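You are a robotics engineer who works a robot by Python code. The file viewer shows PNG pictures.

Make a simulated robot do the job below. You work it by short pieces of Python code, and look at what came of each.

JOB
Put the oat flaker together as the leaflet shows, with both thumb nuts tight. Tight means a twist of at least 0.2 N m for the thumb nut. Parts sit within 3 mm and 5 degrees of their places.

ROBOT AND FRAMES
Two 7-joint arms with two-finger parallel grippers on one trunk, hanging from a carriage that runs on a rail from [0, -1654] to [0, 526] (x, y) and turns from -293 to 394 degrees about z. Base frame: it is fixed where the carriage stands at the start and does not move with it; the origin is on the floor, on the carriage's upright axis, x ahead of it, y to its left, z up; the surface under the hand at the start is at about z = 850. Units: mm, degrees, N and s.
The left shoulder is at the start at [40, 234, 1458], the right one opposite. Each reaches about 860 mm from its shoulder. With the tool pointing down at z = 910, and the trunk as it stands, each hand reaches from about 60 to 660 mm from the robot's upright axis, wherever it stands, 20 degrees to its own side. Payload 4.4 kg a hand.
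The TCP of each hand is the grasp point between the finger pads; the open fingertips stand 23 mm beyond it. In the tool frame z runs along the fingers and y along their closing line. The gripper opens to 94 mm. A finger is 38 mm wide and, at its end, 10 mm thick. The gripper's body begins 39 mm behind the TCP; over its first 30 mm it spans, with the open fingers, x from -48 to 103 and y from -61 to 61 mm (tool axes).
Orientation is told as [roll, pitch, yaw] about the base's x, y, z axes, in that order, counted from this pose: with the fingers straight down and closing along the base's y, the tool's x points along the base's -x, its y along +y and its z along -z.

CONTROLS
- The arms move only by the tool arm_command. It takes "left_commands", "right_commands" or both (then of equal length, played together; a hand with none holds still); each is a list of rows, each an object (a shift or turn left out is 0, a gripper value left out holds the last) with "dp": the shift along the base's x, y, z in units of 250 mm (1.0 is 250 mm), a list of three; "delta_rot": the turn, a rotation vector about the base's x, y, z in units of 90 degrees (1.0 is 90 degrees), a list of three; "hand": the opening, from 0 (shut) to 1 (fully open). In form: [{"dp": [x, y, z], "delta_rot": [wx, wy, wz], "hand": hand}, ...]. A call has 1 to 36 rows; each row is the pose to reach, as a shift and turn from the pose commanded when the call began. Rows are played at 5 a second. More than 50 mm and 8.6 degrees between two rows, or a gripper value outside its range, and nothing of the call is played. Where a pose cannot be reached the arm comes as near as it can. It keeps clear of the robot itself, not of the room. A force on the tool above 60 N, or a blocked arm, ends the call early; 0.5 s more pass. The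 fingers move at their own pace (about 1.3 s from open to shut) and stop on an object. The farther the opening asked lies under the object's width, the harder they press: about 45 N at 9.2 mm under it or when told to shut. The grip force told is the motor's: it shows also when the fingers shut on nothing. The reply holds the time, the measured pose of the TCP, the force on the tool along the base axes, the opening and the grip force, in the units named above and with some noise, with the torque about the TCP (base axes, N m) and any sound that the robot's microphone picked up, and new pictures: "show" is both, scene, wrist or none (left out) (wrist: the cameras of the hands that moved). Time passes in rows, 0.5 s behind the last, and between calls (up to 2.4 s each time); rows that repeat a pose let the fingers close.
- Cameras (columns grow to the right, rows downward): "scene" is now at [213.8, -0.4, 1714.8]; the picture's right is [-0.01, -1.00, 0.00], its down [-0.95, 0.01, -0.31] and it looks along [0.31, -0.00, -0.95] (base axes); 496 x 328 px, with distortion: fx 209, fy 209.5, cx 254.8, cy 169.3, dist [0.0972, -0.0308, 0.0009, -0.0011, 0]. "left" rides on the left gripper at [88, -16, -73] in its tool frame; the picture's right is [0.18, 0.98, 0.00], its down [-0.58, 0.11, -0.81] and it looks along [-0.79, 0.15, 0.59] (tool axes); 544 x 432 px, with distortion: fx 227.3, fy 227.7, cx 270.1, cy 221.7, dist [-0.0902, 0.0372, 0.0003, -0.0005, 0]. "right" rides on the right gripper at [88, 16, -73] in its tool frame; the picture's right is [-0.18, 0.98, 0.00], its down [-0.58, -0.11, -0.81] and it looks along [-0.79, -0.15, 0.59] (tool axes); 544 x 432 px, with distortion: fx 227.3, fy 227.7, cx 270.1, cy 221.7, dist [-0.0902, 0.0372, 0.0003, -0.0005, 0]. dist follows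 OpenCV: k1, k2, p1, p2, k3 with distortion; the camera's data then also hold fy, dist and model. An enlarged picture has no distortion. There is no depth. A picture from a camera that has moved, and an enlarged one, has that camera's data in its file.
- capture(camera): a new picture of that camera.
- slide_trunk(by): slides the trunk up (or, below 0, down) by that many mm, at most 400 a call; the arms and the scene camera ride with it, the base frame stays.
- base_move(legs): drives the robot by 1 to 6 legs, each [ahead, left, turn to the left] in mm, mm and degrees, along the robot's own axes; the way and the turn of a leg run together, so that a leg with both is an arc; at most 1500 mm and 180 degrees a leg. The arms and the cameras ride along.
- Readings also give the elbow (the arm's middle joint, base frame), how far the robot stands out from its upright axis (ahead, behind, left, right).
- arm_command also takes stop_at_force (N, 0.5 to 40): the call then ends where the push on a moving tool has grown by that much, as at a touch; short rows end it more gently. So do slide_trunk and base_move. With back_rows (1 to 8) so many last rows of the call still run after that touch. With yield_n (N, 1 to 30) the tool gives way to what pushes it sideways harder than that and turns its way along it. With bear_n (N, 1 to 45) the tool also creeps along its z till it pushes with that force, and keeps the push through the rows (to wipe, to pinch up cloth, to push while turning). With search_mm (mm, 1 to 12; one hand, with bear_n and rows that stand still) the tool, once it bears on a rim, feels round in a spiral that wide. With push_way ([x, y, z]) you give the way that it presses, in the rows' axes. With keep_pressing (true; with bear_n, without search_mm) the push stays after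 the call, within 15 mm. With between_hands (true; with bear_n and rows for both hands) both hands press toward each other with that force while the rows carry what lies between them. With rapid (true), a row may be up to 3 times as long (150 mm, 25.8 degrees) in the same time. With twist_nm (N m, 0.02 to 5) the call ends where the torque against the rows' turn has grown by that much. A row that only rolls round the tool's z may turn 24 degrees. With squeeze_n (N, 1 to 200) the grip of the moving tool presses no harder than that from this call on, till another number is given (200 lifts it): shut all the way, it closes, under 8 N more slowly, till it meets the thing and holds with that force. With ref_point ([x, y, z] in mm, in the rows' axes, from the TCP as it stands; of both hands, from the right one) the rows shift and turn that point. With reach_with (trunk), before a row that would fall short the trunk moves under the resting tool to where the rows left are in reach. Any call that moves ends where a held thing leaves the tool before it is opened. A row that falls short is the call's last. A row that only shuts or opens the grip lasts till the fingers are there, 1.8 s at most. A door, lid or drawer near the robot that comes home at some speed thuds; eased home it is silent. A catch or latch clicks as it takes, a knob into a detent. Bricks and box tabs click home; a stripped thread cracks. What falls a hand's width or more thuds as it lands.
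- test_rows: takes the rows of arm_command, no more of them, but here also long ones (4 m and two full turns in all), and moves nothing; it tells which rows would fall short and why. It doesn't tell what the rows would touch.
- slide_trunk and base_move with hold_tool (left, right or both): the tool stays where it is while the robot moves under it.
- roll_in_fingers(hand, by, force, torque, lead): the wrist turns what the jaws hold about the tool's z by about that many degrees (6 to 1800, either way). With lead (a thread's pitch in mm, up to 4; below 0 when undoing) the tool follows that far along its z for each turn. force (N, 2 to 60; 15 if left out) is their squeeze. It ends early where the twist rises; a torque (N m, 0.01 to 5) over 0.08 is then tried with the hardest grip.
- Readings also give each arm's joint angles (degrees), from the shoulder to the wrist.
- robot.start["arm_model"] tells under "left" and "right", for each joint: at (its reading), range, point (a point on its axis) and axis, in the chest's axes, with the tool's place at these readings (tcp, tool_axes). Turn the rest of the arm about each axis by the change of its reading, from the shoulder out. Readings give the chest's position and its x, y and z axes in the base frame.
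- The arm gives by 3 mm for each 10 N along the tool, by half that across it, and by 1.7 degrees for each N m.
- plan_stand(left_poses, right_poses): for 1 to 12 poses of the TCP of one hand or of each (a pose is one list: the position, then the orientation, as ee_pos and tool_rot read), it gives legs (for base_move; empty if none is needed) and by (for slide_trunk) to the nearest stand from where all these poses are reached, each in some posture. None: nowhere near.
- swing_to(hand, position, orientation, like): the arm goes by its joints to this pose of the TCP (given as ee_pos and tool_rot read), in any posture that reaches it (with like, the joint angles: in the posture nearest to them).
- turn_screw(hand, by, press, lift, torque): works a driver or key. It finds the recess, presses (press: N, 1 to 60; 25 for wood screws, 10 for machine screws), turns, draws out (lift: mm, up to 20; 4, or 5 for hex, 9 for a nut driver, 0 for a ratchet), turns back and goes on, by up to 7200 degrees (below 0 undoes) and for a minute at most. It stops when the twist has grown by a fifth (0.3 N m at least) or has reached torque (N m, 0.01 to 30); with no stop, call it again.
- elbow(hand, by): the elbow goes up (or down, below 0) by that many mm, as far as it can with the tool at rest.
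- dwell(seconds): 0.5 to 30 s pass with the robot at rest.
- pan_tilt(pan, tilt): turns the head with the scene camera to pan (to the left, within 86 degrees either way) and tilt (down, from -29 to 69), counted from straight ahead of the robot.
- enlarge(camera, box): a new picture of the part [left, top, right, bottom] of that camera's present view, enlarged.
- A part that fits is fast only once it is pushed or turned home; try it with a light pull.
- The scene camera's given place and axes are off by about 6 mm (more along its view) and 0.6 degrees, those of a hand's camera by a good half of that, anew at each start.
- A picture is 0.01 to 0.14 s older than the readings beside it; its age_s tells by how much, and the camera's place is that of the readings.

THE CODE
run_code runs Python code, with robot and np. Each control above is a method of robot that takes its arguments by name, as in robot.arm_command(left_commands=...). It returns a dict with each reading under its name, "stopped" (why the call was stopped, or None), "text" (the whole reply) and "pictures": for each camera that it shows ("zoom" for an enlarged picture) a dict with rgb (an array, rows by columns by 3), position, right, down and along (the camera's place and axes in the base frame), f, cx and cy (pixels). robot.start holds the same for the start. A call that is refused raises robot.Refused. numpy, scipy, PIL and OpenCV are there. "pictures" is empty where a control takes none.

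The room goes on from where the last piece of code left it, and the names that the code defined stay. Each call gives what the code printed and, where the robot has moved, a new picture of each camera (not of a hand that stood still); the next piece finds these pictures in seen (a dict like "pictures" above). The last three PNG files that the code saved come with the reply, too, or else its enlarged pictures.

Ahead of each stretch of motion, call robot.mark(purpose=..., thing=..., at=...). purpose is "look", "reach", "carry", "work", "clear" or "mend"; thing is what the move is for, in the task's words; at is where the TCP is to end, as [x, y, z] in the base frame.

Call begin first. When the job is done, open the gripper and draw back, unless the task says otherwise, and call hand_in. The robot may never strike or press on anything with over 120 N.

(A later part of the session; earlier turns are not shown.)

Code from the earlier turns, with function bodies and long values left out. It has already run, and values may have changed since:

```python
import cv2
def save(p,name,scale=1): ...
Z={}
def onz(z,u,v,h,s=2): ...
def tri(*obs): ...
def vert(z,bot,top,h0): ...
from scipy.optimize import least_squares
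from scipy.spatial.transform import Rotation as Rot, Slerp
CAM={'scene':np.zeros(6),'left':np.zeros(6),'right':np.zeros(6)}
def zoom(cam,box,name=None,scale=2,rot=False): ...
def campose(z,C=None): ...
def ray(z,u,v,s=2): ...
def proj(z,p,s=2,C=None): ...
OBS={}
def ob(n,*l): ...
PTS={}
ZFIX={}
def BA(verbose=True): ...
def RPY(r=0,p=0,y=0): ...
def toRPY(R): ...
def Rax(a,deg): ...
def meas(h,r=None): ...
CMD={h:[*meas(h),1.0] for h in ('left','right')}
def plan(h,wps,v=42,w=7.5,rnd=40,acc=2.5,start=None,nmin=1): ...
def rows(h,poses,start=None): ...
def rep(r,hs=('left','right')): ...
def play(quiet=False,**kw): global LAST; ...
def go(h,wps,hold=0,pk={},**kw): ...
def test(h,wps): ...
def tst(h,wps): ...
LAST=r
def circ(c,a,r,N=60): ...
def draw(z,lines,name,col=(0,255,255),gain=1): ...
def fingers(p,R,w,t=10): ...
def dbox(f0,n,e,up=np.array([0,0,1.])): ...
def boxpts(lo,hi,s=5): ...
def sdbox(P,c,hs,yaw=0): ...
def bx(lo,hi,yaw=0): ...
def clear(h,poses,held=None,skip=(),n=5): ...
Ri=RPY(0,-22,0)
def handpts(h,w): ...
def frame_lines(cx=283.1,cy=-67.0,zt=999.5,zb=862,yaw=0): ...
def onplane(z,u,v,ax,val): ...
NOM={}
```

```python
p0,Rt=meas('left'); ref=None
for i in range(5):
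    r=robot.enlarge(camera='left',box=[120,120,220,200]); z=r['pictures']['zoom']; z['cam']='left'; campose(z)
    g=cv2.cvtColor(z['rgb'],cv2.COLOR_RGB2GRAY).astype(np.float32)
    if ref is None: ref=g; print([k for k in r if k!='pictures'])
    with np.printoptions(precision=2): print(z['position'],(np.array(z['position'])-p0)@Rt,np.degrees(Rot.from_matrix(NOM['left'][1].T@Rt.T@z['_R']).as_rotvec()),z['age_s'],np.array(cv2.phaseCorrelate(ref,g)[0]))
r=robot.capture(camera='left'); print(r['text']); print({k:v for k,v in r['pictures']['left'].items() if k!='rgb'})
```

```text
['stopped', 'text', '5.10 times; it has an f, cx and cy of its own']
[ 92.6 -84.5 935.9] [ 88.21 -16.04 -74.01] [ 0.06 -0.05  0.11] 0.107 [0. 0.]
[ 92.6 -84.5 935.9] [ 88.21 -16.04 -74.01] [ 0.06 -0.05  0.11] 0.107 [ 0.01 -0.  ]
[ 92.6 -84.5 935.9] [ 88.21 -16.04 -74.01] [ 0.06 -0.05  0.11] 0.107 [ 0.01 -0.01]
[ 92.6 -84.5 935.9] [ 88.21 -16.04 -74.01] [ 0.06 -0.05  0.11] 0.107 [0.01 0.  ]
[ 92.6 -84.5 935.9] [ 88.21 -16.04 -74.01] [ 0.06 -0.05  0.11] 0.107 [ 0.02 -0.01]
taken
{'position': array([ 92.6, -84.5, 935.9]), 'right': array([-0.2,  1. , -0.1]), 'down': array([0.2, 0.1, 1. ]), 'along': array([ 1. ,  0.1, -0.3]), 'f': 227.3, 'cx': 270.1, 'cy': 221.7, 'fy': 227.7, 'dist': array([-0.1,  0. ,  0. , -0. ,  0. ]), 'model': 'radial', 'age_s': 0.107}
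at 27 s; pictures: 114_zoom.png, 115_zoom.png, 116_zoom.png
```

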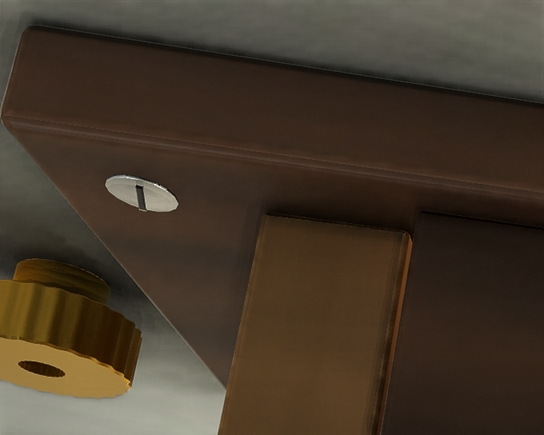

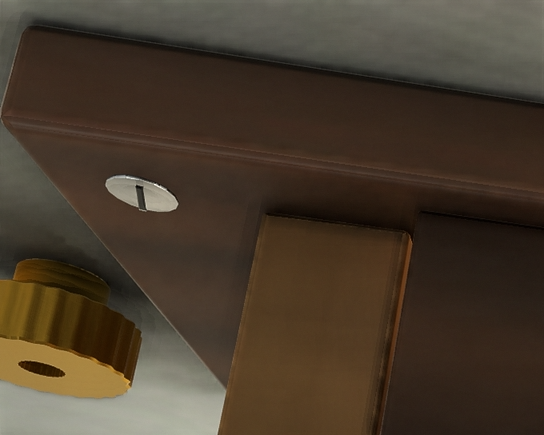

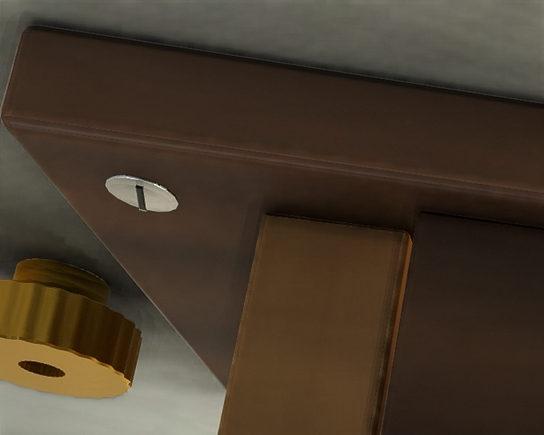

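```python
Rn=NOM['left'][1]@Rot.from_rotvec(np.radians([0.02,0.0,0.0])).as_matrix()
NOM={'left':(np.array([87.6,-16.1,-72.8]),Rn),'right':(np.array([87.6,16.1,-72.8]),NOM['right'][1])}
def tcp_cam(z):
    campose(z); t,Rc=NOM[z['cam']]; R=z['_R']@Rc.T; return np.array(z['position'])-R@t,R
TOBS=[('L3a',253,543,19,-1,45.8),('L3a',863,641,19,1,45.8),('L5',392,233,19,-1,38),('L5',782,295,19,1,38),('L6',491,250,19,-1,18.6),('L6',692,281,19,1,18.6),
      ('gRf',272,167,19,-1,93.8),('gRf',347,281,-19,-1,93.8),('gRf',772,92,19,1,93.8),('gRf',748,232,-19,1,93.8)]
PADD=[2.0]
def BA(verbose=True):
    names=[n for n in OBS if len(OBS[n])>1 or n in ZFIX]
    for n in names:
        if n not in PTS:
            PTS[n]=tri(*[(Z[k],u,v) for k,u,v in OBS[n]])[0] if len(OBS[n])>1 else onz(Z[OBS[n][0][0]],*OBS[n][0][1:],ZFIX[n][0])
    cams=['scene','left','right']
    x0=np.concatenate([CAM[c] for c in cams]+[PTS[n] for n in names]+[PADD])
    sig={'scene':[4,4,7,.45,.45,.45],'left':[2.2,2.2,4,.25,.25,.25],'right':[2.2,2.2,4,.25,.25,.25]}
    def res(x,det=False):
        C={c:x[6*i:6*i+6] for i,c in enumerate(cams)}; r=[C[c]/sig[c] for c in cams]; D={}
        cp={}
        def err(k,p,u,v):
            z=Z[k]
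            if k not in cp: cp[k]=campose(z,C)
            o,R=cp[k]; q=(p-o)@R
            e=np.array([(q[0]/q[2]*z['f']+z['cx']+.5)*2-.5-u,(q[1]/q[2]*z['f']+z['cy']+.5)*2-.5-v])
            mm=q[2]/(2*z['f']); return e*mm,np.hypot(1.5*mm,np.hypot(0.25,q[2]*0.0005))
        for j,n in enumerate(names):
            p=x[18+3*j:21+3*j]
            for k,u,v in OBS[n]:
                e,s=err(k,p,u,v); r.append(e/s); D.setdefault(n,[]).append((k,round(float(np.linalg.norm(e)),1)))
            if n in ZFIX: r.append([(p[2]-ZFIX[n][0])/ZFIX[n][1]])
        for k,u,v,xx,s,w in TOBS:
            p,R=TP[k]; e,_=err(k,p+R@np.array([xx*0.985,s*(w/2+x[-1]),22.7]),u,v); r.append(e/0.4); D.setdefault('tool',[]).append((k,np.round(e,1).tolist()))
        return D if det else np.concatenate(r)
    TP={k[0]:tcp_cam(Z[k[0]]) for k in TOBS}
    s=least_squares(res,x0,loss='soft_l1',f_scale=2)
    for i,c in enumerate(cams): CAM[c]=s.x[6*i:6*i+6].copy()
    PADD[0]=s.x[-1]
    cov=np.linalg.pinv(s.jac.T@s.jac); sd=np.sqrt(np.diag(cov))
    D=res(s.x,True)
    for j,n in enumerate(names):
        PTS[n]=s.x[18+3*j:21+3*j].copy()
        if verbose is True or (verbose and any(n.startswith(v) for v in verbose)): print(n,PTS[n],'+-',sd[18+3*j:21+3*j],[e for k,e in D[n]])
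    print('tool',[e for k,e in D['tool']],'pad',round(PADD[0],2))
    with np.printoptions(precision=2):
        for i,c in enumerate(cams): print(c,CAM[c],'+-',sd[6*i:6*i+6])
for k in ('d2C','d2F','d2Ab'): ZFIX.pop(k,None)
BA(['n','b','h','c','ax','fs','st','fTLi','fR','dCb','dAb'])
AM=robot.start['arm_model']
def fk(h,q,chest):
    m=AM[h]; T=np.eye(4); pts=[]
    for i in range(7):
        a=np.array(m['axis'][i]);pt=np.array(m['point'][i]); pts.append(T[:3,:3]@pt+T[:3,3]+chest)
        R=Rax(a,q[i]-m['at'][i]); S=np.eye(4);S[:3,:3]=R;S[:3,3]=pt-R@pt; T=T@S
    return T[:3,:3]@np.array(m['tcp'])+T[:3,3]+chest, T[:3,:3]@np.array(m['tool_axes']).T, pts
print(fk('left',LAST['left_joint angles'],np.array(LAST['chest position']))[0],LAST['left_ee_pos'])
def ik(h,p,R,chest,q0,reg=0.01):
    lo,hi=np.array(AM[h]['range']).T
    def f(q):
        a,B,_=fk(h,q,chest); return np.r_[a-p,np.degrees(Rot.from_matrix(B@R.T).as_rotvec())*3,reg*(q-q0)]
    s=least_squares(f,np.clip(q0,lo+3.1,hi-3.1),bounds=(lo+3,hi-3)); return s.x,np.linalg.norm(s.fun[:6])
```

```text
cs1 [ 476.7 -193.   854.7] +- [0.5 0.4 1. ] [0.2, 0.1, 0.2, 0.8, 1.0]
cs2 [ 476.2 -252.8  855.5] +- [0.5 0.3 0.7] [0.1, 0.4, 0.4, 0.6, 0.4]
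cc1 [ 424.7 -151.2  851.5] +- [0.4 0.4 0.9] [0.5, 0.2, 0.2, 0.9, 0.4]
axle [ 511.1 -294.2  879.6] +- [0.8 0.4 1.4] [1.3, 0.0, 0.2, 0.8]
ck1 [ 447.7 -309.7  887.8] +- [0.7 0.4 1.4] [0.2, 0.5, 0.3, 0.2]
ck2 [ 371.7 -309.7  862.5] +- [0.5 0.4 1.5] [0.3, 0.1, 0.2, 0.1]
dCb [453.5 -32.3 850.1] +- [0.3 0.3 0.5] [0.4, 0.7, 0.1, 0.4]
fs1 [334.2  15.2 863.1] +- [0.4 0.3 0.5] [0.0, 0.2, 0.8, 1.7, 0.3, 0.4]
fs2 [234.7  15.3 862.8] +- [0.5 0.3 0.5] [0.3, 0.3, 0.7, 0.2, 1.1]
fs3 [ 233.3 -150.6  864.2] +- [0.5 0.3 0.5] [0.4, 0.4, 0.3, 0.4, 1.1]
dAb [543.6  10.5 848.7] +- [0.3 0.6 0.8] [0.1, 0.3]
hh2 [289.3  43.9 853.6] +- [0.4 0.3 0.5] [0.3, 0.5, 0.7, 0.4, 0.3, 0.8]
fTLi [333.8 -16.7 999.4] +- [0.5 0.3 0.5] [0.1, 0.2, 0.1, 0.5]
stL [ 284.4   -7.6 1029.7] +- [0.5 0.3 0.6] [0.1, 0.2, 0.2, 0.1]
hpNR [233.1  69.2 924.5] +- [0.5 0.3 0.5] [0.2, 0.3, 0.4, 0.1]
hpNL [223.6 114.7 924.2] +- [0.4 0.3 0.5] [0.4, 0.6, 0.6, 0.3]
hbFR [316.2  41.3 853.4] +- [0.5 0.3 0.6] [0.2, 0.3, 0.6]
fRi [ 234.5 -118.9  863.9] +- [0.7 0.3 0.6] [0.0, 0.1]
fRiB [ 325.9 -118.5  863.4] +- [0.7 0.4 0.7] [0.2, 0.9]
nut1 [ 295.3 -187.7  866.8] +- [0.5 0.3 0.6] [0.1, 0.5, 0.3, 0.3]
nut2 [ 247.6 -273.6  867.1] +- [0.5 0.4 0.5] [0.1, 0.3, 0.1]
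b1h [ 265.5 -328.   876.2] +- [0.6 0.5 0.6] [0.1, 0.7, 0.3]
b2h [ 298.  -374.7  876. ] +- [0.6 0.6 0.6] [0.2, 0.6, 0.2]
b1FL [ 315.8 -321.8  875.5] +- [0.7 0.6 0.6] [0.1, 0.4]
b1FLb [ 315.3 -321.8  863.9] +- [0.7 0.6 0.6] [0.1, 0.2]
b2FL [ 348.5 -369.5  875.5] +- [0.7 0.6 0.7] [0.1, 0.4]
hh1 [264.3 161.2 853.3] +- [0.5 0.5 0.7] [0.2, 0.3, 0.7]
hbNL [237.4 164.4 853.2] +- [0.6 0.6 0.7] [0.1, 0.3]
tool [[1.4, 0.3], [-2.2, -0.4], [-1.3, -0.2], [0.1, 0.0], [-1.4, -0.3], [-0.0, -0.0], [-0.0, -0.3], [-0.0, -0.2], [0.4, -0.1], [-0.4, 0.5]] pad 1.67
scene [ 1.18  1.77 13.93 -0.51  0.46  0.02] +- [0.95 1.19 0.92 0.08 0.07 0.06]
left [-2.86  2.06  0.71  0.29 -0.43  0.09] +- [0.31 0.23 0.46 0.07 0.06 0.06]
right [-1.49 -1.63  2.16  0.12  0.25 -0.4 ] +- [0.3  0.31 0.62 0.08 0.07 0.06]
[202.5 -68.4 901.2] [201.9, -68.2, 899.8]
at 27 s; pictures: none, as the robot has not moved
```

```python
qR=np.array(LAST['right_joint angles'])
def follow(h,poses,chest,q):
    out=[]
    for p,R in poses:
        q,e=ik(h,np.array(p,float),R,chest,q); out.append((q.round(0),round(e,1)))
    return out
for cz in (1359,1440,1500,1540):
  ch=np.array([0,0,cz]); print('chest',cz)
  Rp=RPY(0,0,-90)
  o=follow('right',[([450,-280,1000],RPY(0,0,-45)),([511,-222,897],Rp),([400,-150,1080],Rax('y',-20)@Rp),([288,-67,1075],Rax('y',-30)@Rp),([288,-67,993],Rax('y',-35)@Rp),([255,-67,1050],Rax('y',-50)@Rp),([255,-67,993],Rax('y',-50)@Rp)],ch,qR)
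  for x in o[1:]: print('   ',x)
```

```text
chest 1359
    (array([  27.,   25.,  -37.,   85., -145.,   94.,  -59.]), np.float64(0.0))
    (array([  30.,   32.,  -46.,  133., -148.,  112.,  -29.]), np.float64(0.0))
    (array([  63.,   22., -102.,  141., -147.,  112.,   24.]), np.float64(16.4))
    (array([  70.,   17., -126.,  135., -161.,  100.,   40.]), np.float64(0.0))
    (array([  88.,  -13., -144.,  141., -145.,  112.,   80.]), np.float64(13.7))
    (array([  76.,   -2., -144.,  136., -161.,  112.,   65.]), np.float64(7.8))
chest 1440
    (array([  26.,   20.,  -38.,   71., -149.,   82.,  -64.]), np.float64(0.0))
    (array([  17.,   29.,  -43.,  126., -161.,  102.,  -39.]), np.float64(0.0))
    (array([  60.,   24., -113.,  135., -161.,  101.,   26.]), np.float64(0.0))
    (array([  74.,    5., -144.,  123., -161.,   88.,   58.]), np.float64(1.5))
    (array([  73.,   -2., -144.,  132., -161.,  112.,   64.]), np.float64(10.9))
    (array([  66.,   -1., -144.,  122., -161.,  109.,   62.]), np.float64(25.0))
chest 1500
    (array([  27.,   16.,  -39.,   57., -150.,   72.,  -68.]), np.float64(0.0))
    (array([  20.,   34.,  -54.,  118., -161.,   90.,  -31.]), np.float64(0.0))
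    (array([  69.,   16., -131.,  127., -161.,   90.,   42.]), np.float64(0.0))
    (array([  67.,    4., -144.,  113., -161.,   84.,   55.]), np.float64(12.2))
    (array([  66.,   -1., -144.,  122., -161.,  109.,   61.]), np.float64(25.7))
    (array([  60.,   -1., -144.,  111., -161.,  103.,   59.]), np.float64(38.3))
chest 1540
    (array([  29.,   12.,  -40.,   44., -149.,   64.,  -72.]), np.float64(0.0))
    (array([  24.,   36.,  -63.,  113., -161.,   82.,  -26.]), np.float64(0.0))
    (array([  71.,    9., -141.,  121., -161.,   83.,   51.]), np.float64(0.0))
    (array([  63.,    4., -144.,  105., -161.,   80.,   53.]), np.float64(18.2))
    (array([  62.,   -1., -144.,  114., -161.,  105.,   60.]), np.float64(34.8))
    (array([  56.,   -1., -144.,  103., -161.,   98.,   57.]), np.float64(46.0))
at 27 s; pictures: none, as the robot has not moved
```

```python
def margin(h,q):
    lo,hi=np.array(AM[h]['range']).T; return np.minimum(q-lo,hi-q)
def best_ik(h,p,R,chest,head=0,branch=1,tries=6,seed=0):
    lo,hi=np.array(AM[h]['range']).T; rs=np.random.RandomState(seed); Rh=Rax('z',head)
    pl=Rh.T@(np.array(p,float)-chest); Rl=Rh.T@R; best=None
    for i in range(tries):
        q0=np.array([40,40,-60,110,-130 if branch>0 else 30,90*branch,0.])+rs.randn(7)*[20,20,30,10,20,5,50]
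        def f(q):
            a,B,_=fk(h,q,np.zeros(3)); return np.r_[a-pl,np.degrees(Rot.from_matrix(B@Rl.T).as_rotvec())*3,0.5*np.exp(-margin(h,q)/6)]
        s=least_squares(f,np.clip(q0,lo+5,hi-5),max_nfev=60)
        if np.linalg.norm(s.fun[:6])<1.5 and s.x[5]*branch>0:
            m=margin(h,s.x).min()
            if best is None or m>best[0]: best=(round(m,1),s.x.round(0))
    return best
import time; t0=time.time()
for a in (40,):
  Rq=Rax('y',-a)@RPY(0,0,-90); pq=np.array([267.7,-67,981])-18*Rq[:,2]
  for cz in (1359,1440,1520):
    for (by,hd) in ((0,0),(-120,0),(120,0),(0,-25)):
        print(a,cz,by,hd,best_ik('right',pq,Rq,np.array([0,by,cz]),hd,tries=3))
print(time.time()-t0)
```

```text
40 1359 0 0 (np.float64(6.2), array([  78.,    2., -141.,  138., -158.,  105.,   62.]))
40 1359 -120 0 (np.float64(11.5), array([  75.,  -11., -129.,  123., -146.,  103.,   57.]))
40 1359 120 0 None
40 1359 0 -25 (np.float64(5.9), array([  85.,  -12., -138.,  129., -158.,   88.,   48.]))
40 1440 0 0 (np.float64(-0.6), array([  70.,    1., -147.,  125., -165.,   99.,   63.]))
40 1440 -120 0 (np.float64(9.7), array([  66.,  -11., -136.,  112., -154.,   98.,   56.]))
40 1440 120 0 (np.float64(-9.9), array([ -39.,  -31.,   10.,  132., -174.,   52., -126.]))
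40 1440 0 -25 (np.float64(-1.1), array([  76.,  -14., -147.,  117., -165.,   83.,   50.]))
40 1520 0 0 (np.float64(-5.1), array([  62.,   -0., -151.,  111., -169.,   91.,   64.]))
40 1520 -120 0 (np.float64(4.3), array([  58.,  -12., -142.,   98., -160.,   90.,   56.]))
40 1520 120 0 (np.float64(-5.4), array([ -36.,  -28.,   14.,  117., -169.,   41., -128.]))
40 1520 0 -25 (np.float64(-6.7), array([  66.,  -14., -152.,  104., -171.,   78.,   50.]))
7.803234100341797
at 27 s; pictures: none, as the robot has not moved
```

```python
park=np.array([175,345,968.])
robot.mark(purpose='clear',thing='drawer',at=park.tolist())
p0=CMD['left'][0].copy(); p1=np.array([203.3,p0[1]-0.2,p0[2]])
ps=[(p1,Ri,0.0),(p1,Ri,44/94)]
ps2=plan('left',[([150,-62,915],Ri,44),([135,60,945],RPY(0,-16,0),60),([150,220,965],RPY(0,-8,-8),75),(park,RPY(0,0,-15),80)],v=40,start=list(ps[-1]),rnd=50)
clear('left',ps2[1:]); print(len(ps2)); print(robot.test_rows(left_commands=rows('left',ps+ps2))['text'])
```

```text
[(('fingers', 'counter'), (31.1, 0)), (('fingers', 'wallL'), (36.3, 0)), (('fingers', 'rail'), (36.8, 0)), (('fingers', 'wallR'), (38.5, 0)), (('fingers', 'base'), (39.0, 0))]
15
left hand would fall short: row 10, 11, 12, 13, 14, 15, 16, 17 (row 10: joint 3, 4 at its end (1 is at the shoulder); short by 13.0 mm and 1.0 degrees; another posture of the arm reaches the last pose; with reach_with the robot looks for a place from which the rows are in reach)
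at 27 s; pictures: scene
```

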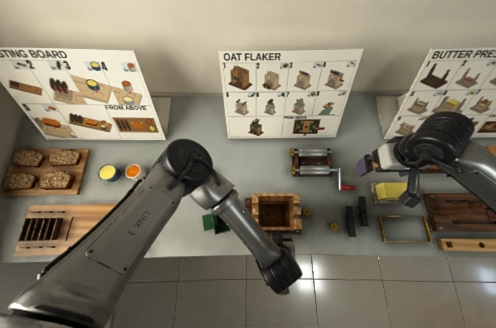

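```python
park=np.array([290,325,1000.])
ps2=plan('left',[([152,-62,915],Ri,44),([150,30,965],RPY(0,-15,4),55),([250,140,1000],RPY(0,-5,10),70),(park,RPY(0,0,12),76)],v=40,start=list(ps[-1]),rnd=50)
clear('left',ps2[1:]); print(len(ps2)); print(robot.test_rows(left_commands=rows('left',ps+ps2))['text'])
```

```text
[(('fingers', 'counter'), (31.7, 0)), (('fingers', 'wallL'), (35.8, 4)), (('fingers', 'rail'), (37.7, 0)), (('fingers', 'hopper'), (39.2, 5)), (('fingers', 'wallR'), (39.7, 0))]
15
every row is in reach
at 27 s; pictures: scene
```

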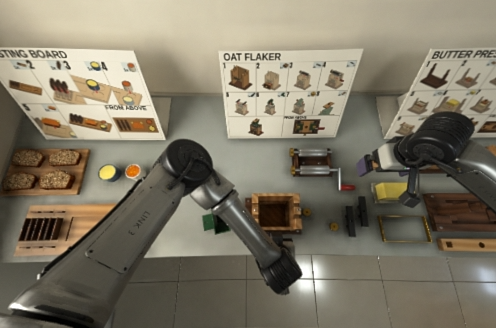

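```python
robot.mark(purpose='clear',thing='drawer',at=park.tolist())
r=play(left=ps+[ps[-1]]+ps2)
Z['S11']=zoom('scene',[240,188,316,246]); draw(Z['S11'],[],'a.png',gain=1.5)
for by in (0,-120):
  u=np.array([0,-by,0])
  Rp=RPY(0,0,-90)
  for a in (35,42):
    Rq=Rax('y',-a)@Rp; pq=np.array([268.2,-67.6,981])-18*Rq[:,2]
    print(by,a,tst('right',[(u+[444,-222,980],Rp),(u+[444,-222,897],Rp),(u+[440,-222,1000],Rp),(u+[360,-150,1080],Rax('y',-15)@Rp),(u+pq+[0,0,70],Rax('y',-a+8)@Rp),(u+pq+[0,0,25],Rq),(u+pq,Rq)])[:200])
```

```text
t 31.7 stopped: None
left [290.3, 324.6, 998.7] [-0.1, 0.0, 11.8] F [-0.1, 0.4, -0.2] T [-0.01, 0.01, 0.0] w 75.7 0.1 q [81.3, 72.8, -123.8, 134.3, -124.0, 63.3, -97.6] el [168.6, 587.9, 1322.1]
  > left joints allow a turn about the tool's z of: [80.0, -270.0]
0 35 right hand would fall short: row 5, 6 (row 5: joint 4 at its end (1 is at the shoulder); short by 65.0 mm and 6.0 degrees; another posture of the arm reaches the last pose; with reach_with the robot l
0 42 right hand would fall short: row 5, 6 (row 5: joint 4 at its end (1 is at the shoulder); short by 76.0 mm and 12.0 degrees; another posture of the arm reaches the last pose; with reach_with the robot 
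-120 35 every row is in reach
-120 42 every row is in reach
at 32 s; pictures: scene, left, a.png
```

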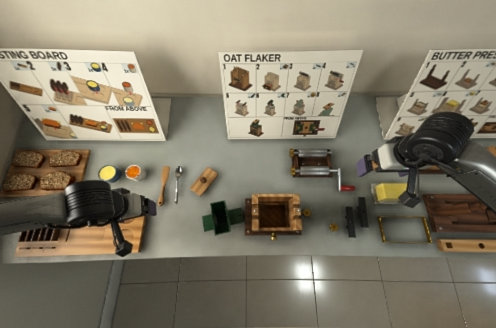

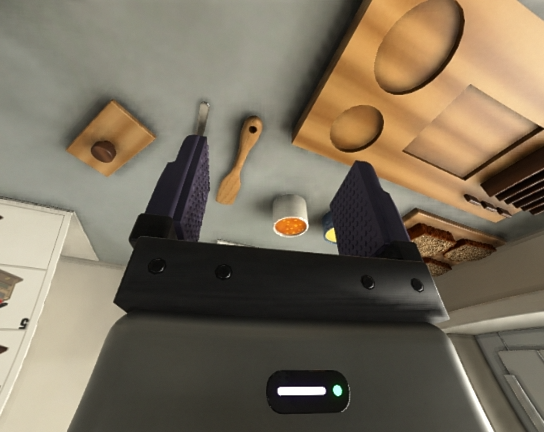

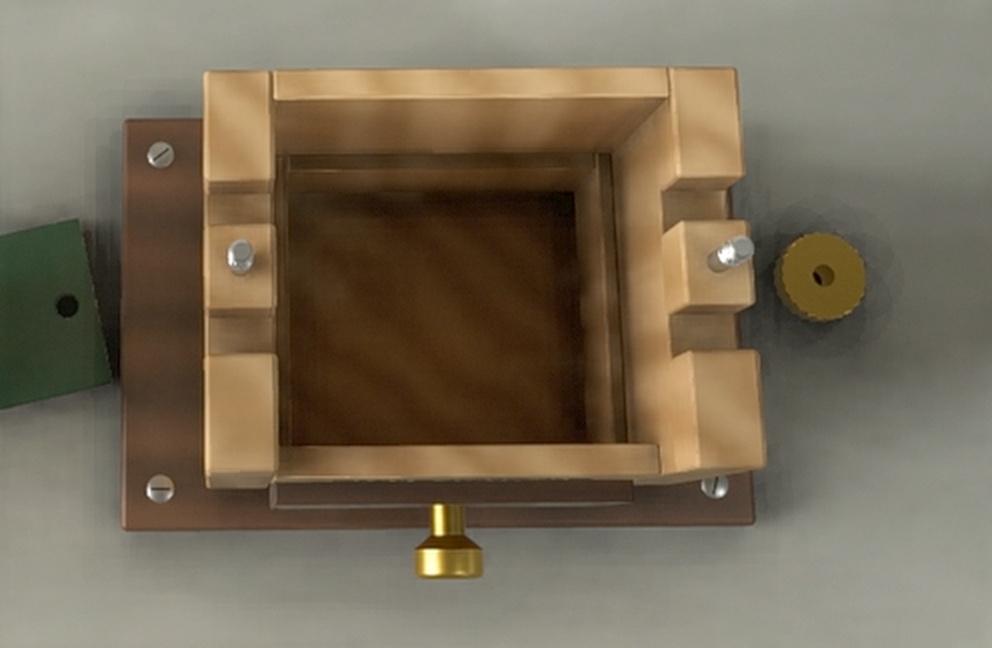

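```python
Z['L11']=zoom('left',[55,85,170,190])
Z['lid2']=zoom('scene',[180,160,230,202])
robot.mark(purpose='reach',thing='plain roller',at=[511,-222,897])
r=robot.base_move(legs=[[0,-120,0]]); LAST=r; rep(r); print([l for l in r['text'].split('\n') if l.startswith(('robot x','chest','trunk'))])
for h in CMD: CMD[h]=[*meas(h),CMD[h][2]]
Z['F3']=zoom('scene',[196,186,280,246]); draw(Z['F3'],frame_lines(284.1,-67.7,999.4,863.4,-0.3),'a.png',gain=1.3)
Z['roll3']=zoom('scene',[248,142,328,198],'b.png')
Z['R12']=zoom('right',[330,20,544,190],'c.png')
print(Z['F3']['position'])
```

```text
t 32.8 stopped: None
left [289.3, 200.2, 997.7] [-0.1, 0.0, 11.8] F [0.5, -1.3, 0.7] T [0.06, 0.02, -0.01] w 75.7 0.0 q [81.3, 72.6, -123.8, 134.3, -124.1, 63.5, -97.4] el [172.1, 463.1, 1322.5]
right [388.4, -468.3, 1081.2] [-0.1, 0.0, 0.0] F [-0.2, 0.1, 0.2] T [0.09, 0.0, 0.04] w 93.8 0.0 q [27.9, 63.5, -37.1, 124.5, -112.8, 97.8, -132.6] el [148.7, -683.5, 1209.5]
['trunk travel left (down, up): [-576.0, 194.0]', 'robot x, y, heading: [0.7, -122.4, -0.0]', 'chest position: [-0.1, -125.0, 1358.6]', 'chest axes: [[1.0, 0.0, 0.0], [0.0, 1.0, -0.0026], [0.0, 0.0026, 1.0]]']
[ 213.8 -124.3 1616.3]
at 33 s; pictures: scene, right, left, a.png, b.png, c.png
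```

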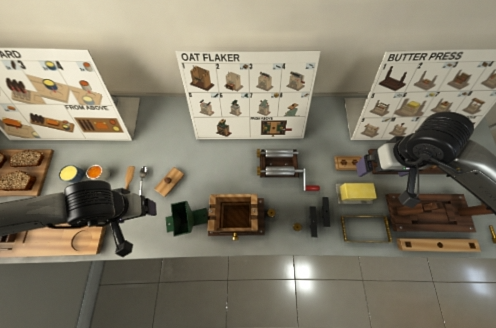

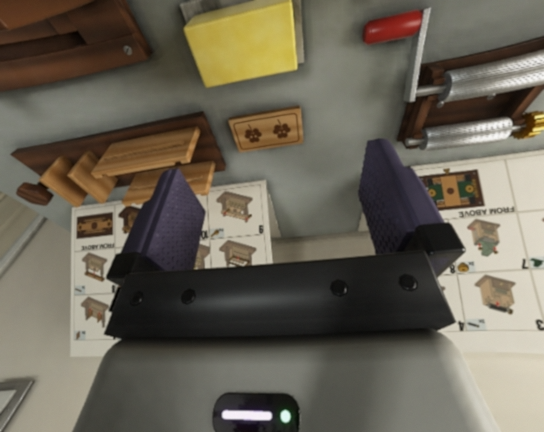

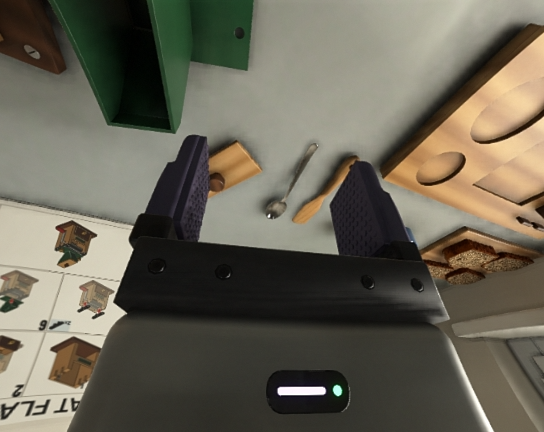

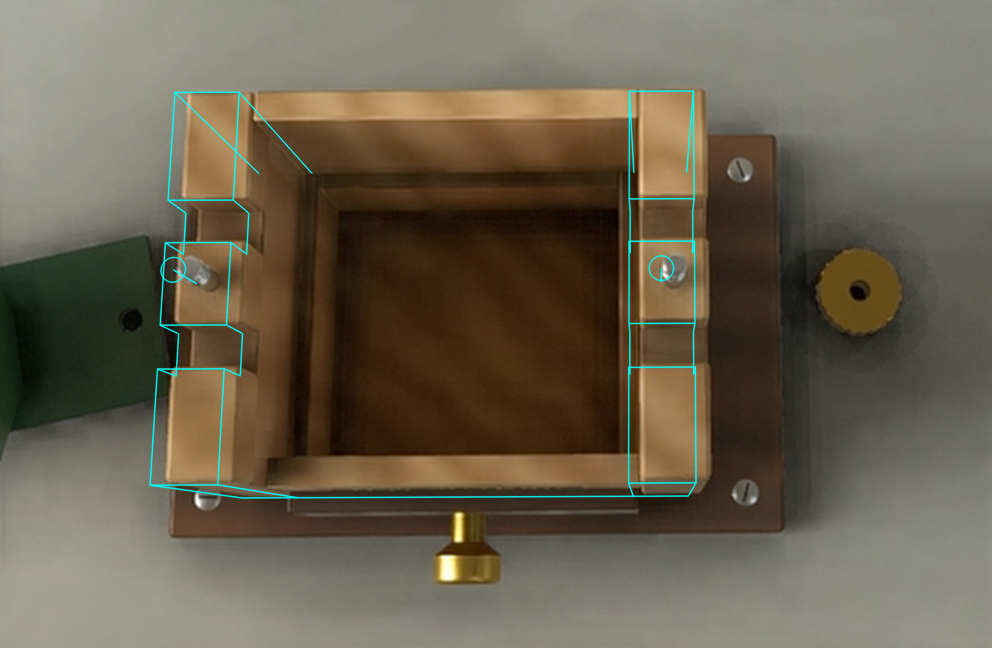

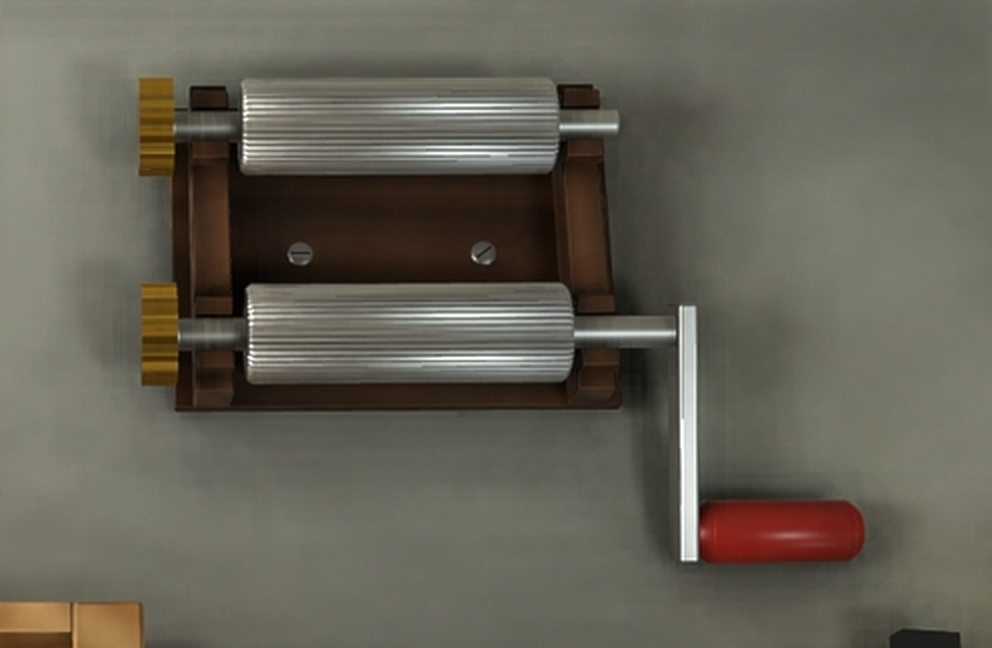

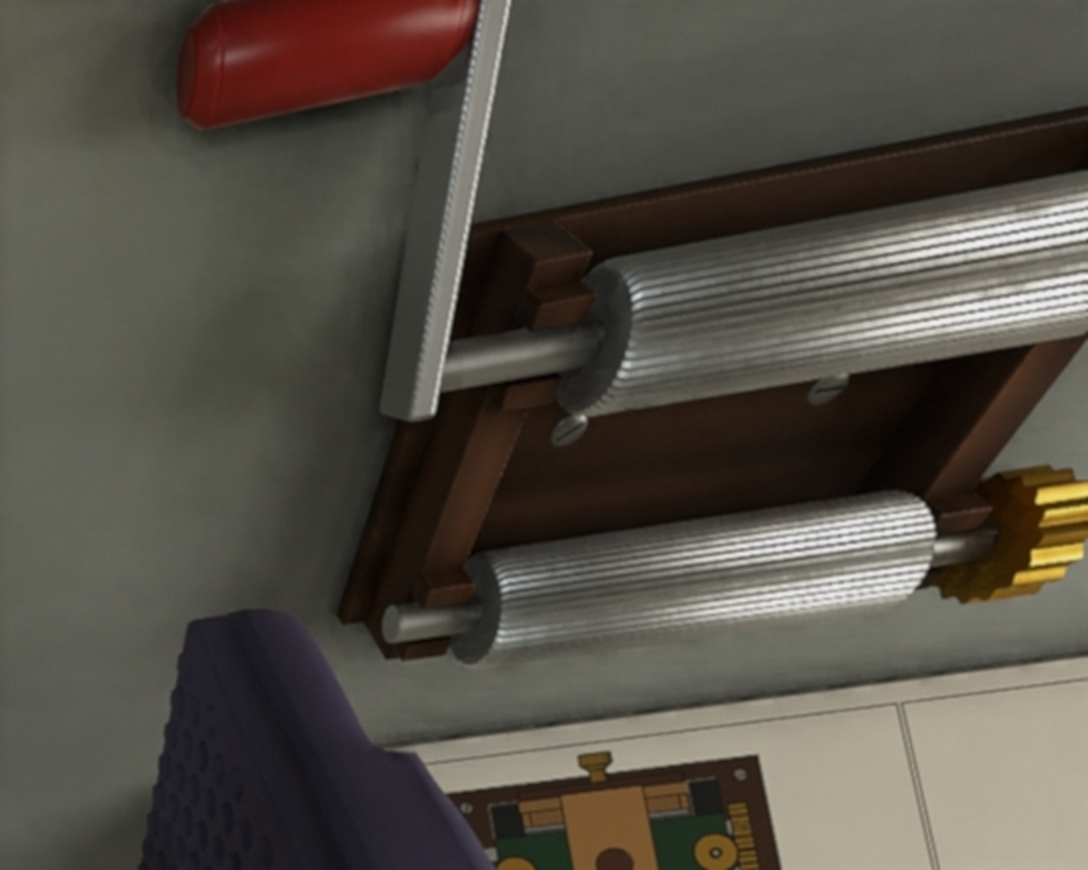

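```python
Z['F3']=zoom('scene',[196,186,280,246]); draw(Z['F3'],frame_lines(284.1,-67.7,999.4,863.4,-0.3),'a.png',gain=1.3)
Z['roll3']=zoom('scene',[248,142,328,198],'b.png')
Z['R12']=zoom('right',[330,20,544,190],'c.png')
print(Z['F3']['position'],Z['F3']['age_s'],tcp_cam(Z['R12'])[0])
```

```text
[ 213.8 -124.3 1616.3] 0.115 [ 388.4 -467.8 1080. ]
at 33 s; pictures: a.png, b.png, c.png
```

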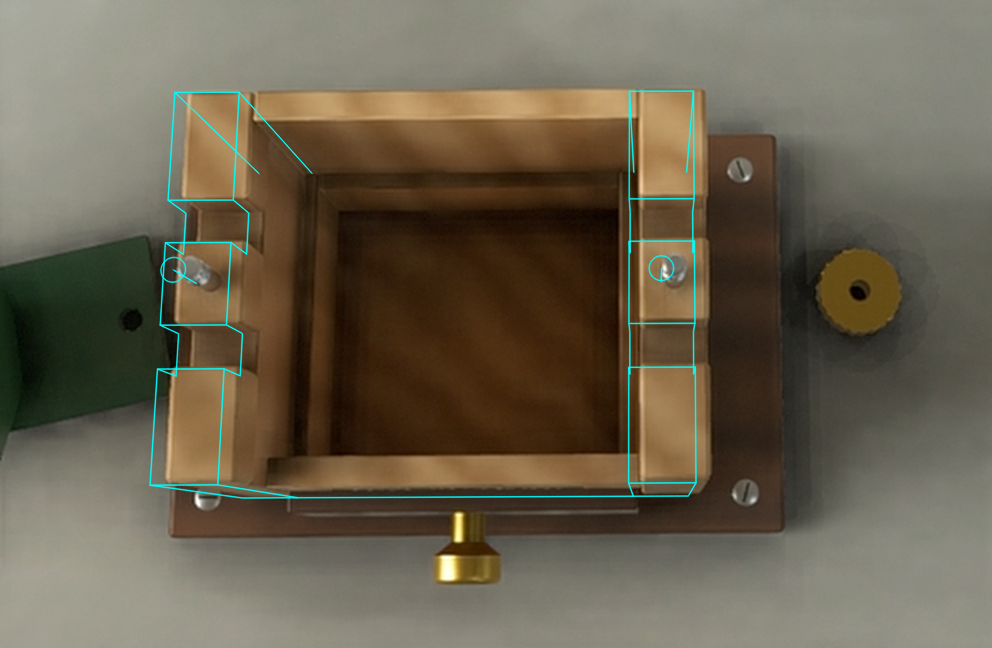

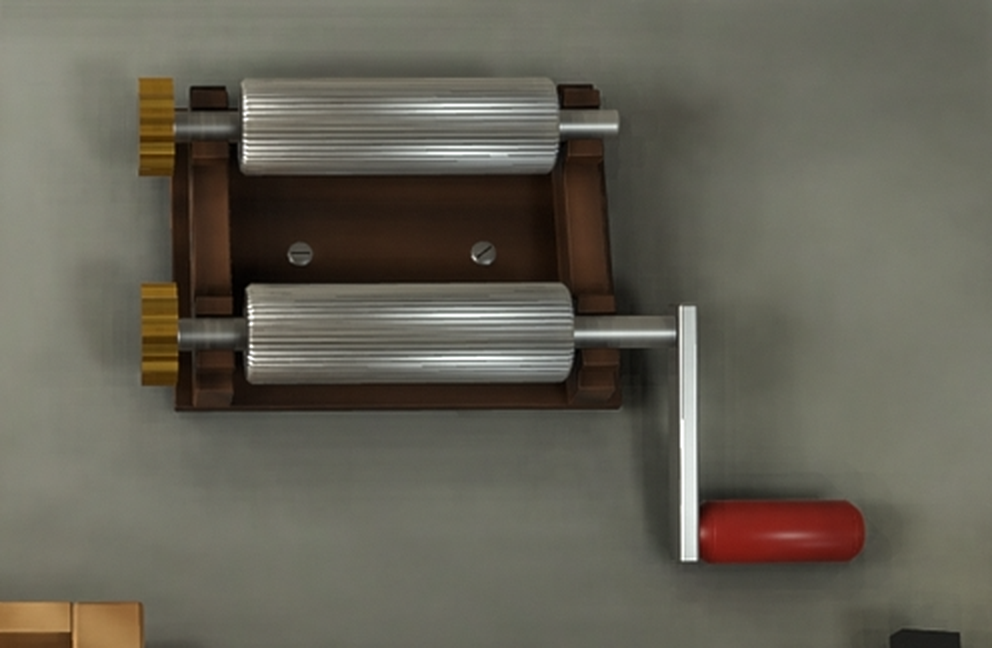

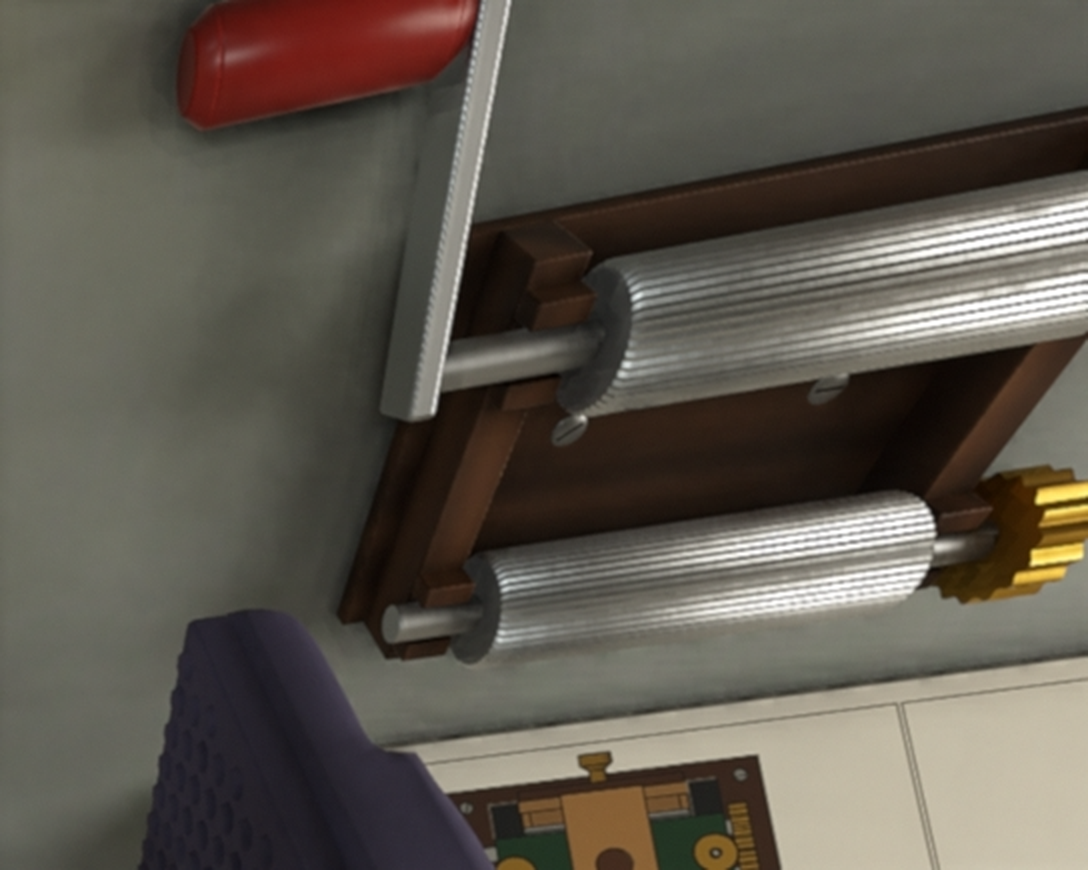

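```python
def sil(z,c,a,r,l0,l1):
    o,_=campose(z); a=np.array(a,float); v=o-c; v=v-a*(v@a); D=np.linalg.norm(v); v/=D; w=np.cross(a,v); th=np.arccos(r/D)
    return [np.array([c+a*l+r*(v*np.cos(th)+s*w*np.sin(th)) for l in (l0,l1)]) for s in (-1,1)]
def roller_lines(z,c,a=(0,1,0),r=15.2,crank=False):
    c=np.array(c,float);a=np.array(a,float); L=[]
    for (rr,l0,l1) in ((r,-50,50),(4.75,-88 if crank else -70.5,-50),(4.75,50,71),(16.2,71,81)):
        L+=sil(z,c,a,rr,l0,l1)+[circ(c+a*l0,a,rr),circ(c+a*l1,a,rr)]
    return L
def fit_axis(views,y0,x0):
    # views: (key, [(u,v),...] silhouette points)
    def f(x):
        c=np.array([x[0],y0,x[1]]); a=np.array([x[2],1,x[3]]); a/=np.linalg.norm(a); r=[x[2]*20,x[3]*60]
        for k,pts in views:
            for u,v in pts:
                o,d=ray(Z[k],u,v); nn=np.cross(d,a); nn/=np.linalg.norm(nn); r.append(abs((c-o)@nn)-x[4])
        return r
    s=least_squares(f,[x0[0],x0[1],0,0,15.2])
    with np.printoptions(precision=3): print(s.x,np.round(s.fun[2:],1))
    return s.x
xa=fit_axis([('roll',[(260,99),(530,98),(260,193),(530,192)]),('roll2',[(260,76),(540,75),(260,173),(540,172)]),('R_roll',[(470,615),(770,562),(470,724),(770,675)]),('R_roll2',[(440,625),(740,579),(440,725),(740,688)])],-222.5,(511,879))
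xb=fit_axis([('roll',[(280,300),(550,299),(280,396),(550,395)]),('roll2',[(280,282),(560,281),(280,382),(560,381)]),('R_roll',[(480,340),(840,265),(480,485),(820,418)]),('R_roll2',[(460,381),(840,309),(460,516),(820,458)])],-222.5,(443,879))
for k,nm in (('roll2','a.png'),('R_roll2','b.png')):
    draw(Z[k],roller_lines(Z[k],[xa[0],-223,xa[1]])+roller_lines(Z[k],[xb[0],-223,xb[1]],crank=True),nm)
```

```text
[511.741 878.306   0.002   0.002  15.442] [ 0.3  0.2  0.2  0.2 -0.2 -0.2  0.3  0.4 -0.8 -0.5  0.5  0.2 -0.1  0.3
 -0.8  0.2]
[441.94  878.112   0.001  -0.001  15.688] [ 0.  -0.2 -0.2  0.1 -0.2 -0.3 -0.   0.2 -0.3 -0.1  0.7  0.1 -0.1  0.4
 -0.3  0.1]
at 33 s; pictures: a.png, b.png
```

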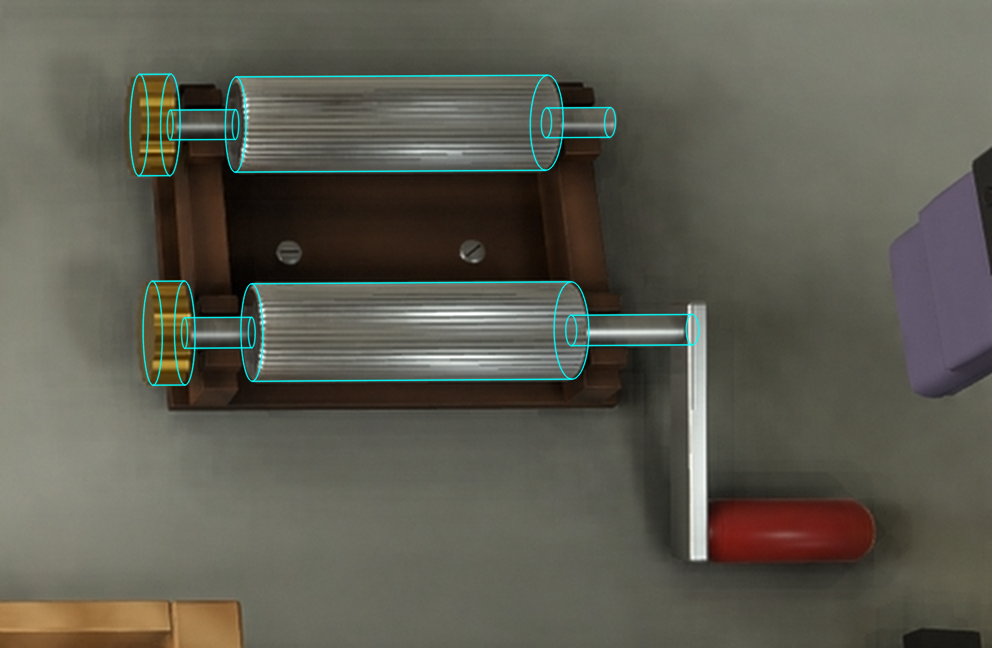

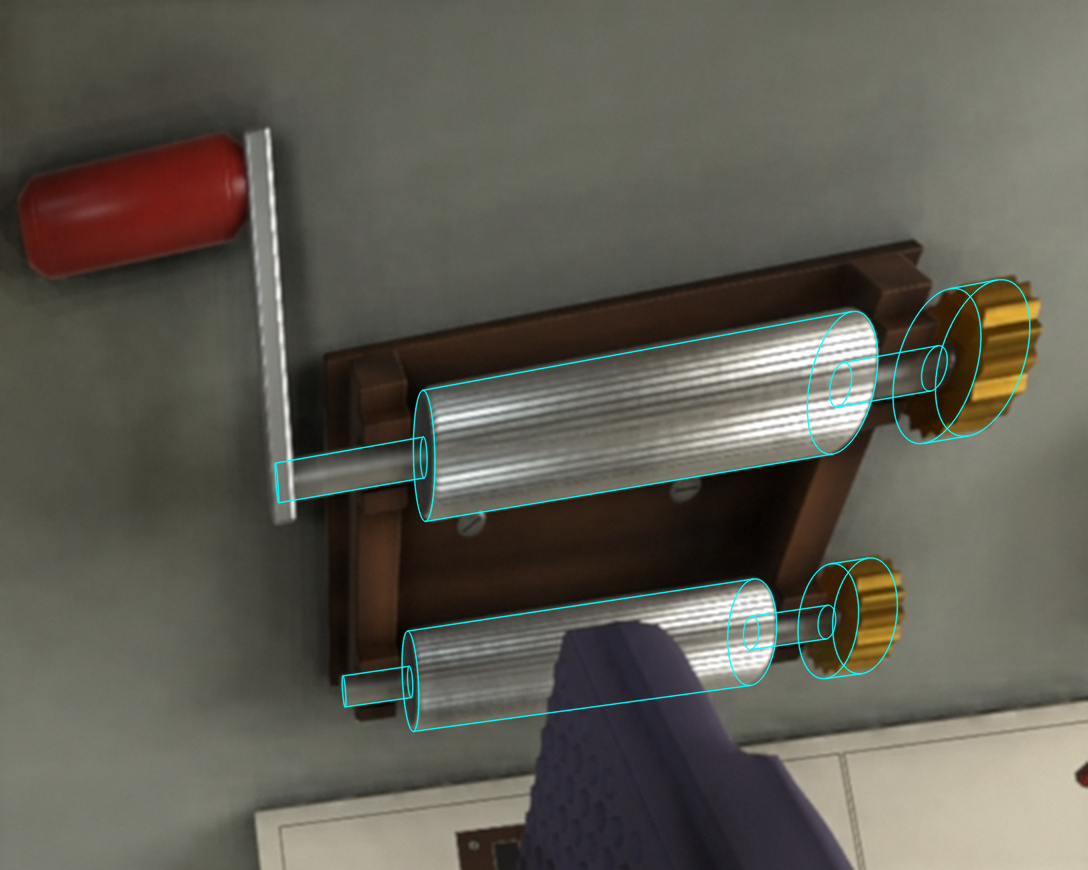

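```python
def roller_lines(z,c,a=(0,1,0),r=15.5,crank=False):
    c=np.array(c,float);a=np.array(a,float); L=[]
    for (rr,l0,l1) in ((r,-50,50),(4.85,-85 if crank else -70.5,-50),(4.85,50,72.5),(16.4,72.5,83)):
        L+=sil(z,c,a,rr,l0,l1)+[circ(c+a*l0,a,rr),circ(c+a*l1,a,rr)]
    return L
Rp=RPY(0,0,-90); pa=np.array([511.7,-218,878.3+16.5])
robot.mark(purpose='reach',thing='plain roller',at=pa.tolist())
ps=plan('right',[([500,-250,1000],RPY(0,0,-78),58),(pa+[0,0,45],Rp,52)],rnd=50); clear('right',ps,n=3)
r=play(right=ps+[ps[-1]]*2)
Z['R13']=zoom('right',[120,0,420,240]); draw(Z['R13'],roller_lines(Z['R13'],[511.7,-223,878.3])+roller_lines(Z['R13'],[442,-223,878.1],crank=True),'a.png')
print(tcp_cam(Z['R13'])[0],toRPY(tcp_cam(Z['R13'])[1]))
Z['F4']=zoom('scene',[196,186,280,246]); draw(Z['F4'],frame_lines(284.1,-67.7,999.4,863.4,-0.3),'b.png',gain=1.3); print(Z['F4']['position'])
```

```text
[(('fingers', 'cradle'), (19.8, 14)), (('fingers', 'leaflet'), (62.2, 14)), (('fingers', 'counter'), (67.3, 14))]
t 36.3 stopped: None
right [511.7, -214.7, 937.3] [0.0, -0.2, -90.1] F [-1.0, 0.4, 0.6] T [0.01, 0.0, 0.01] w 51.8 0.0 q [41.5, 19.3, -59.1, 85.6, -135.9, 94.3, -38.4] el [290.8, -457.4, 1094.4]
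  > left_mean force: [-0.05, -0.03, 0.4]
  > right_mean force: [-0.21, -0.32, -0.27]
  > right joints allow a turn about the tool's z of: [230.0, -150.0]
[ 510.7 -214.5  938.1] [  0.1  -0.3 -89.8]
[ 213.8 -122.9 1616.4]
at 36 s; pictures: scene, right, left, a.png, b.png
```

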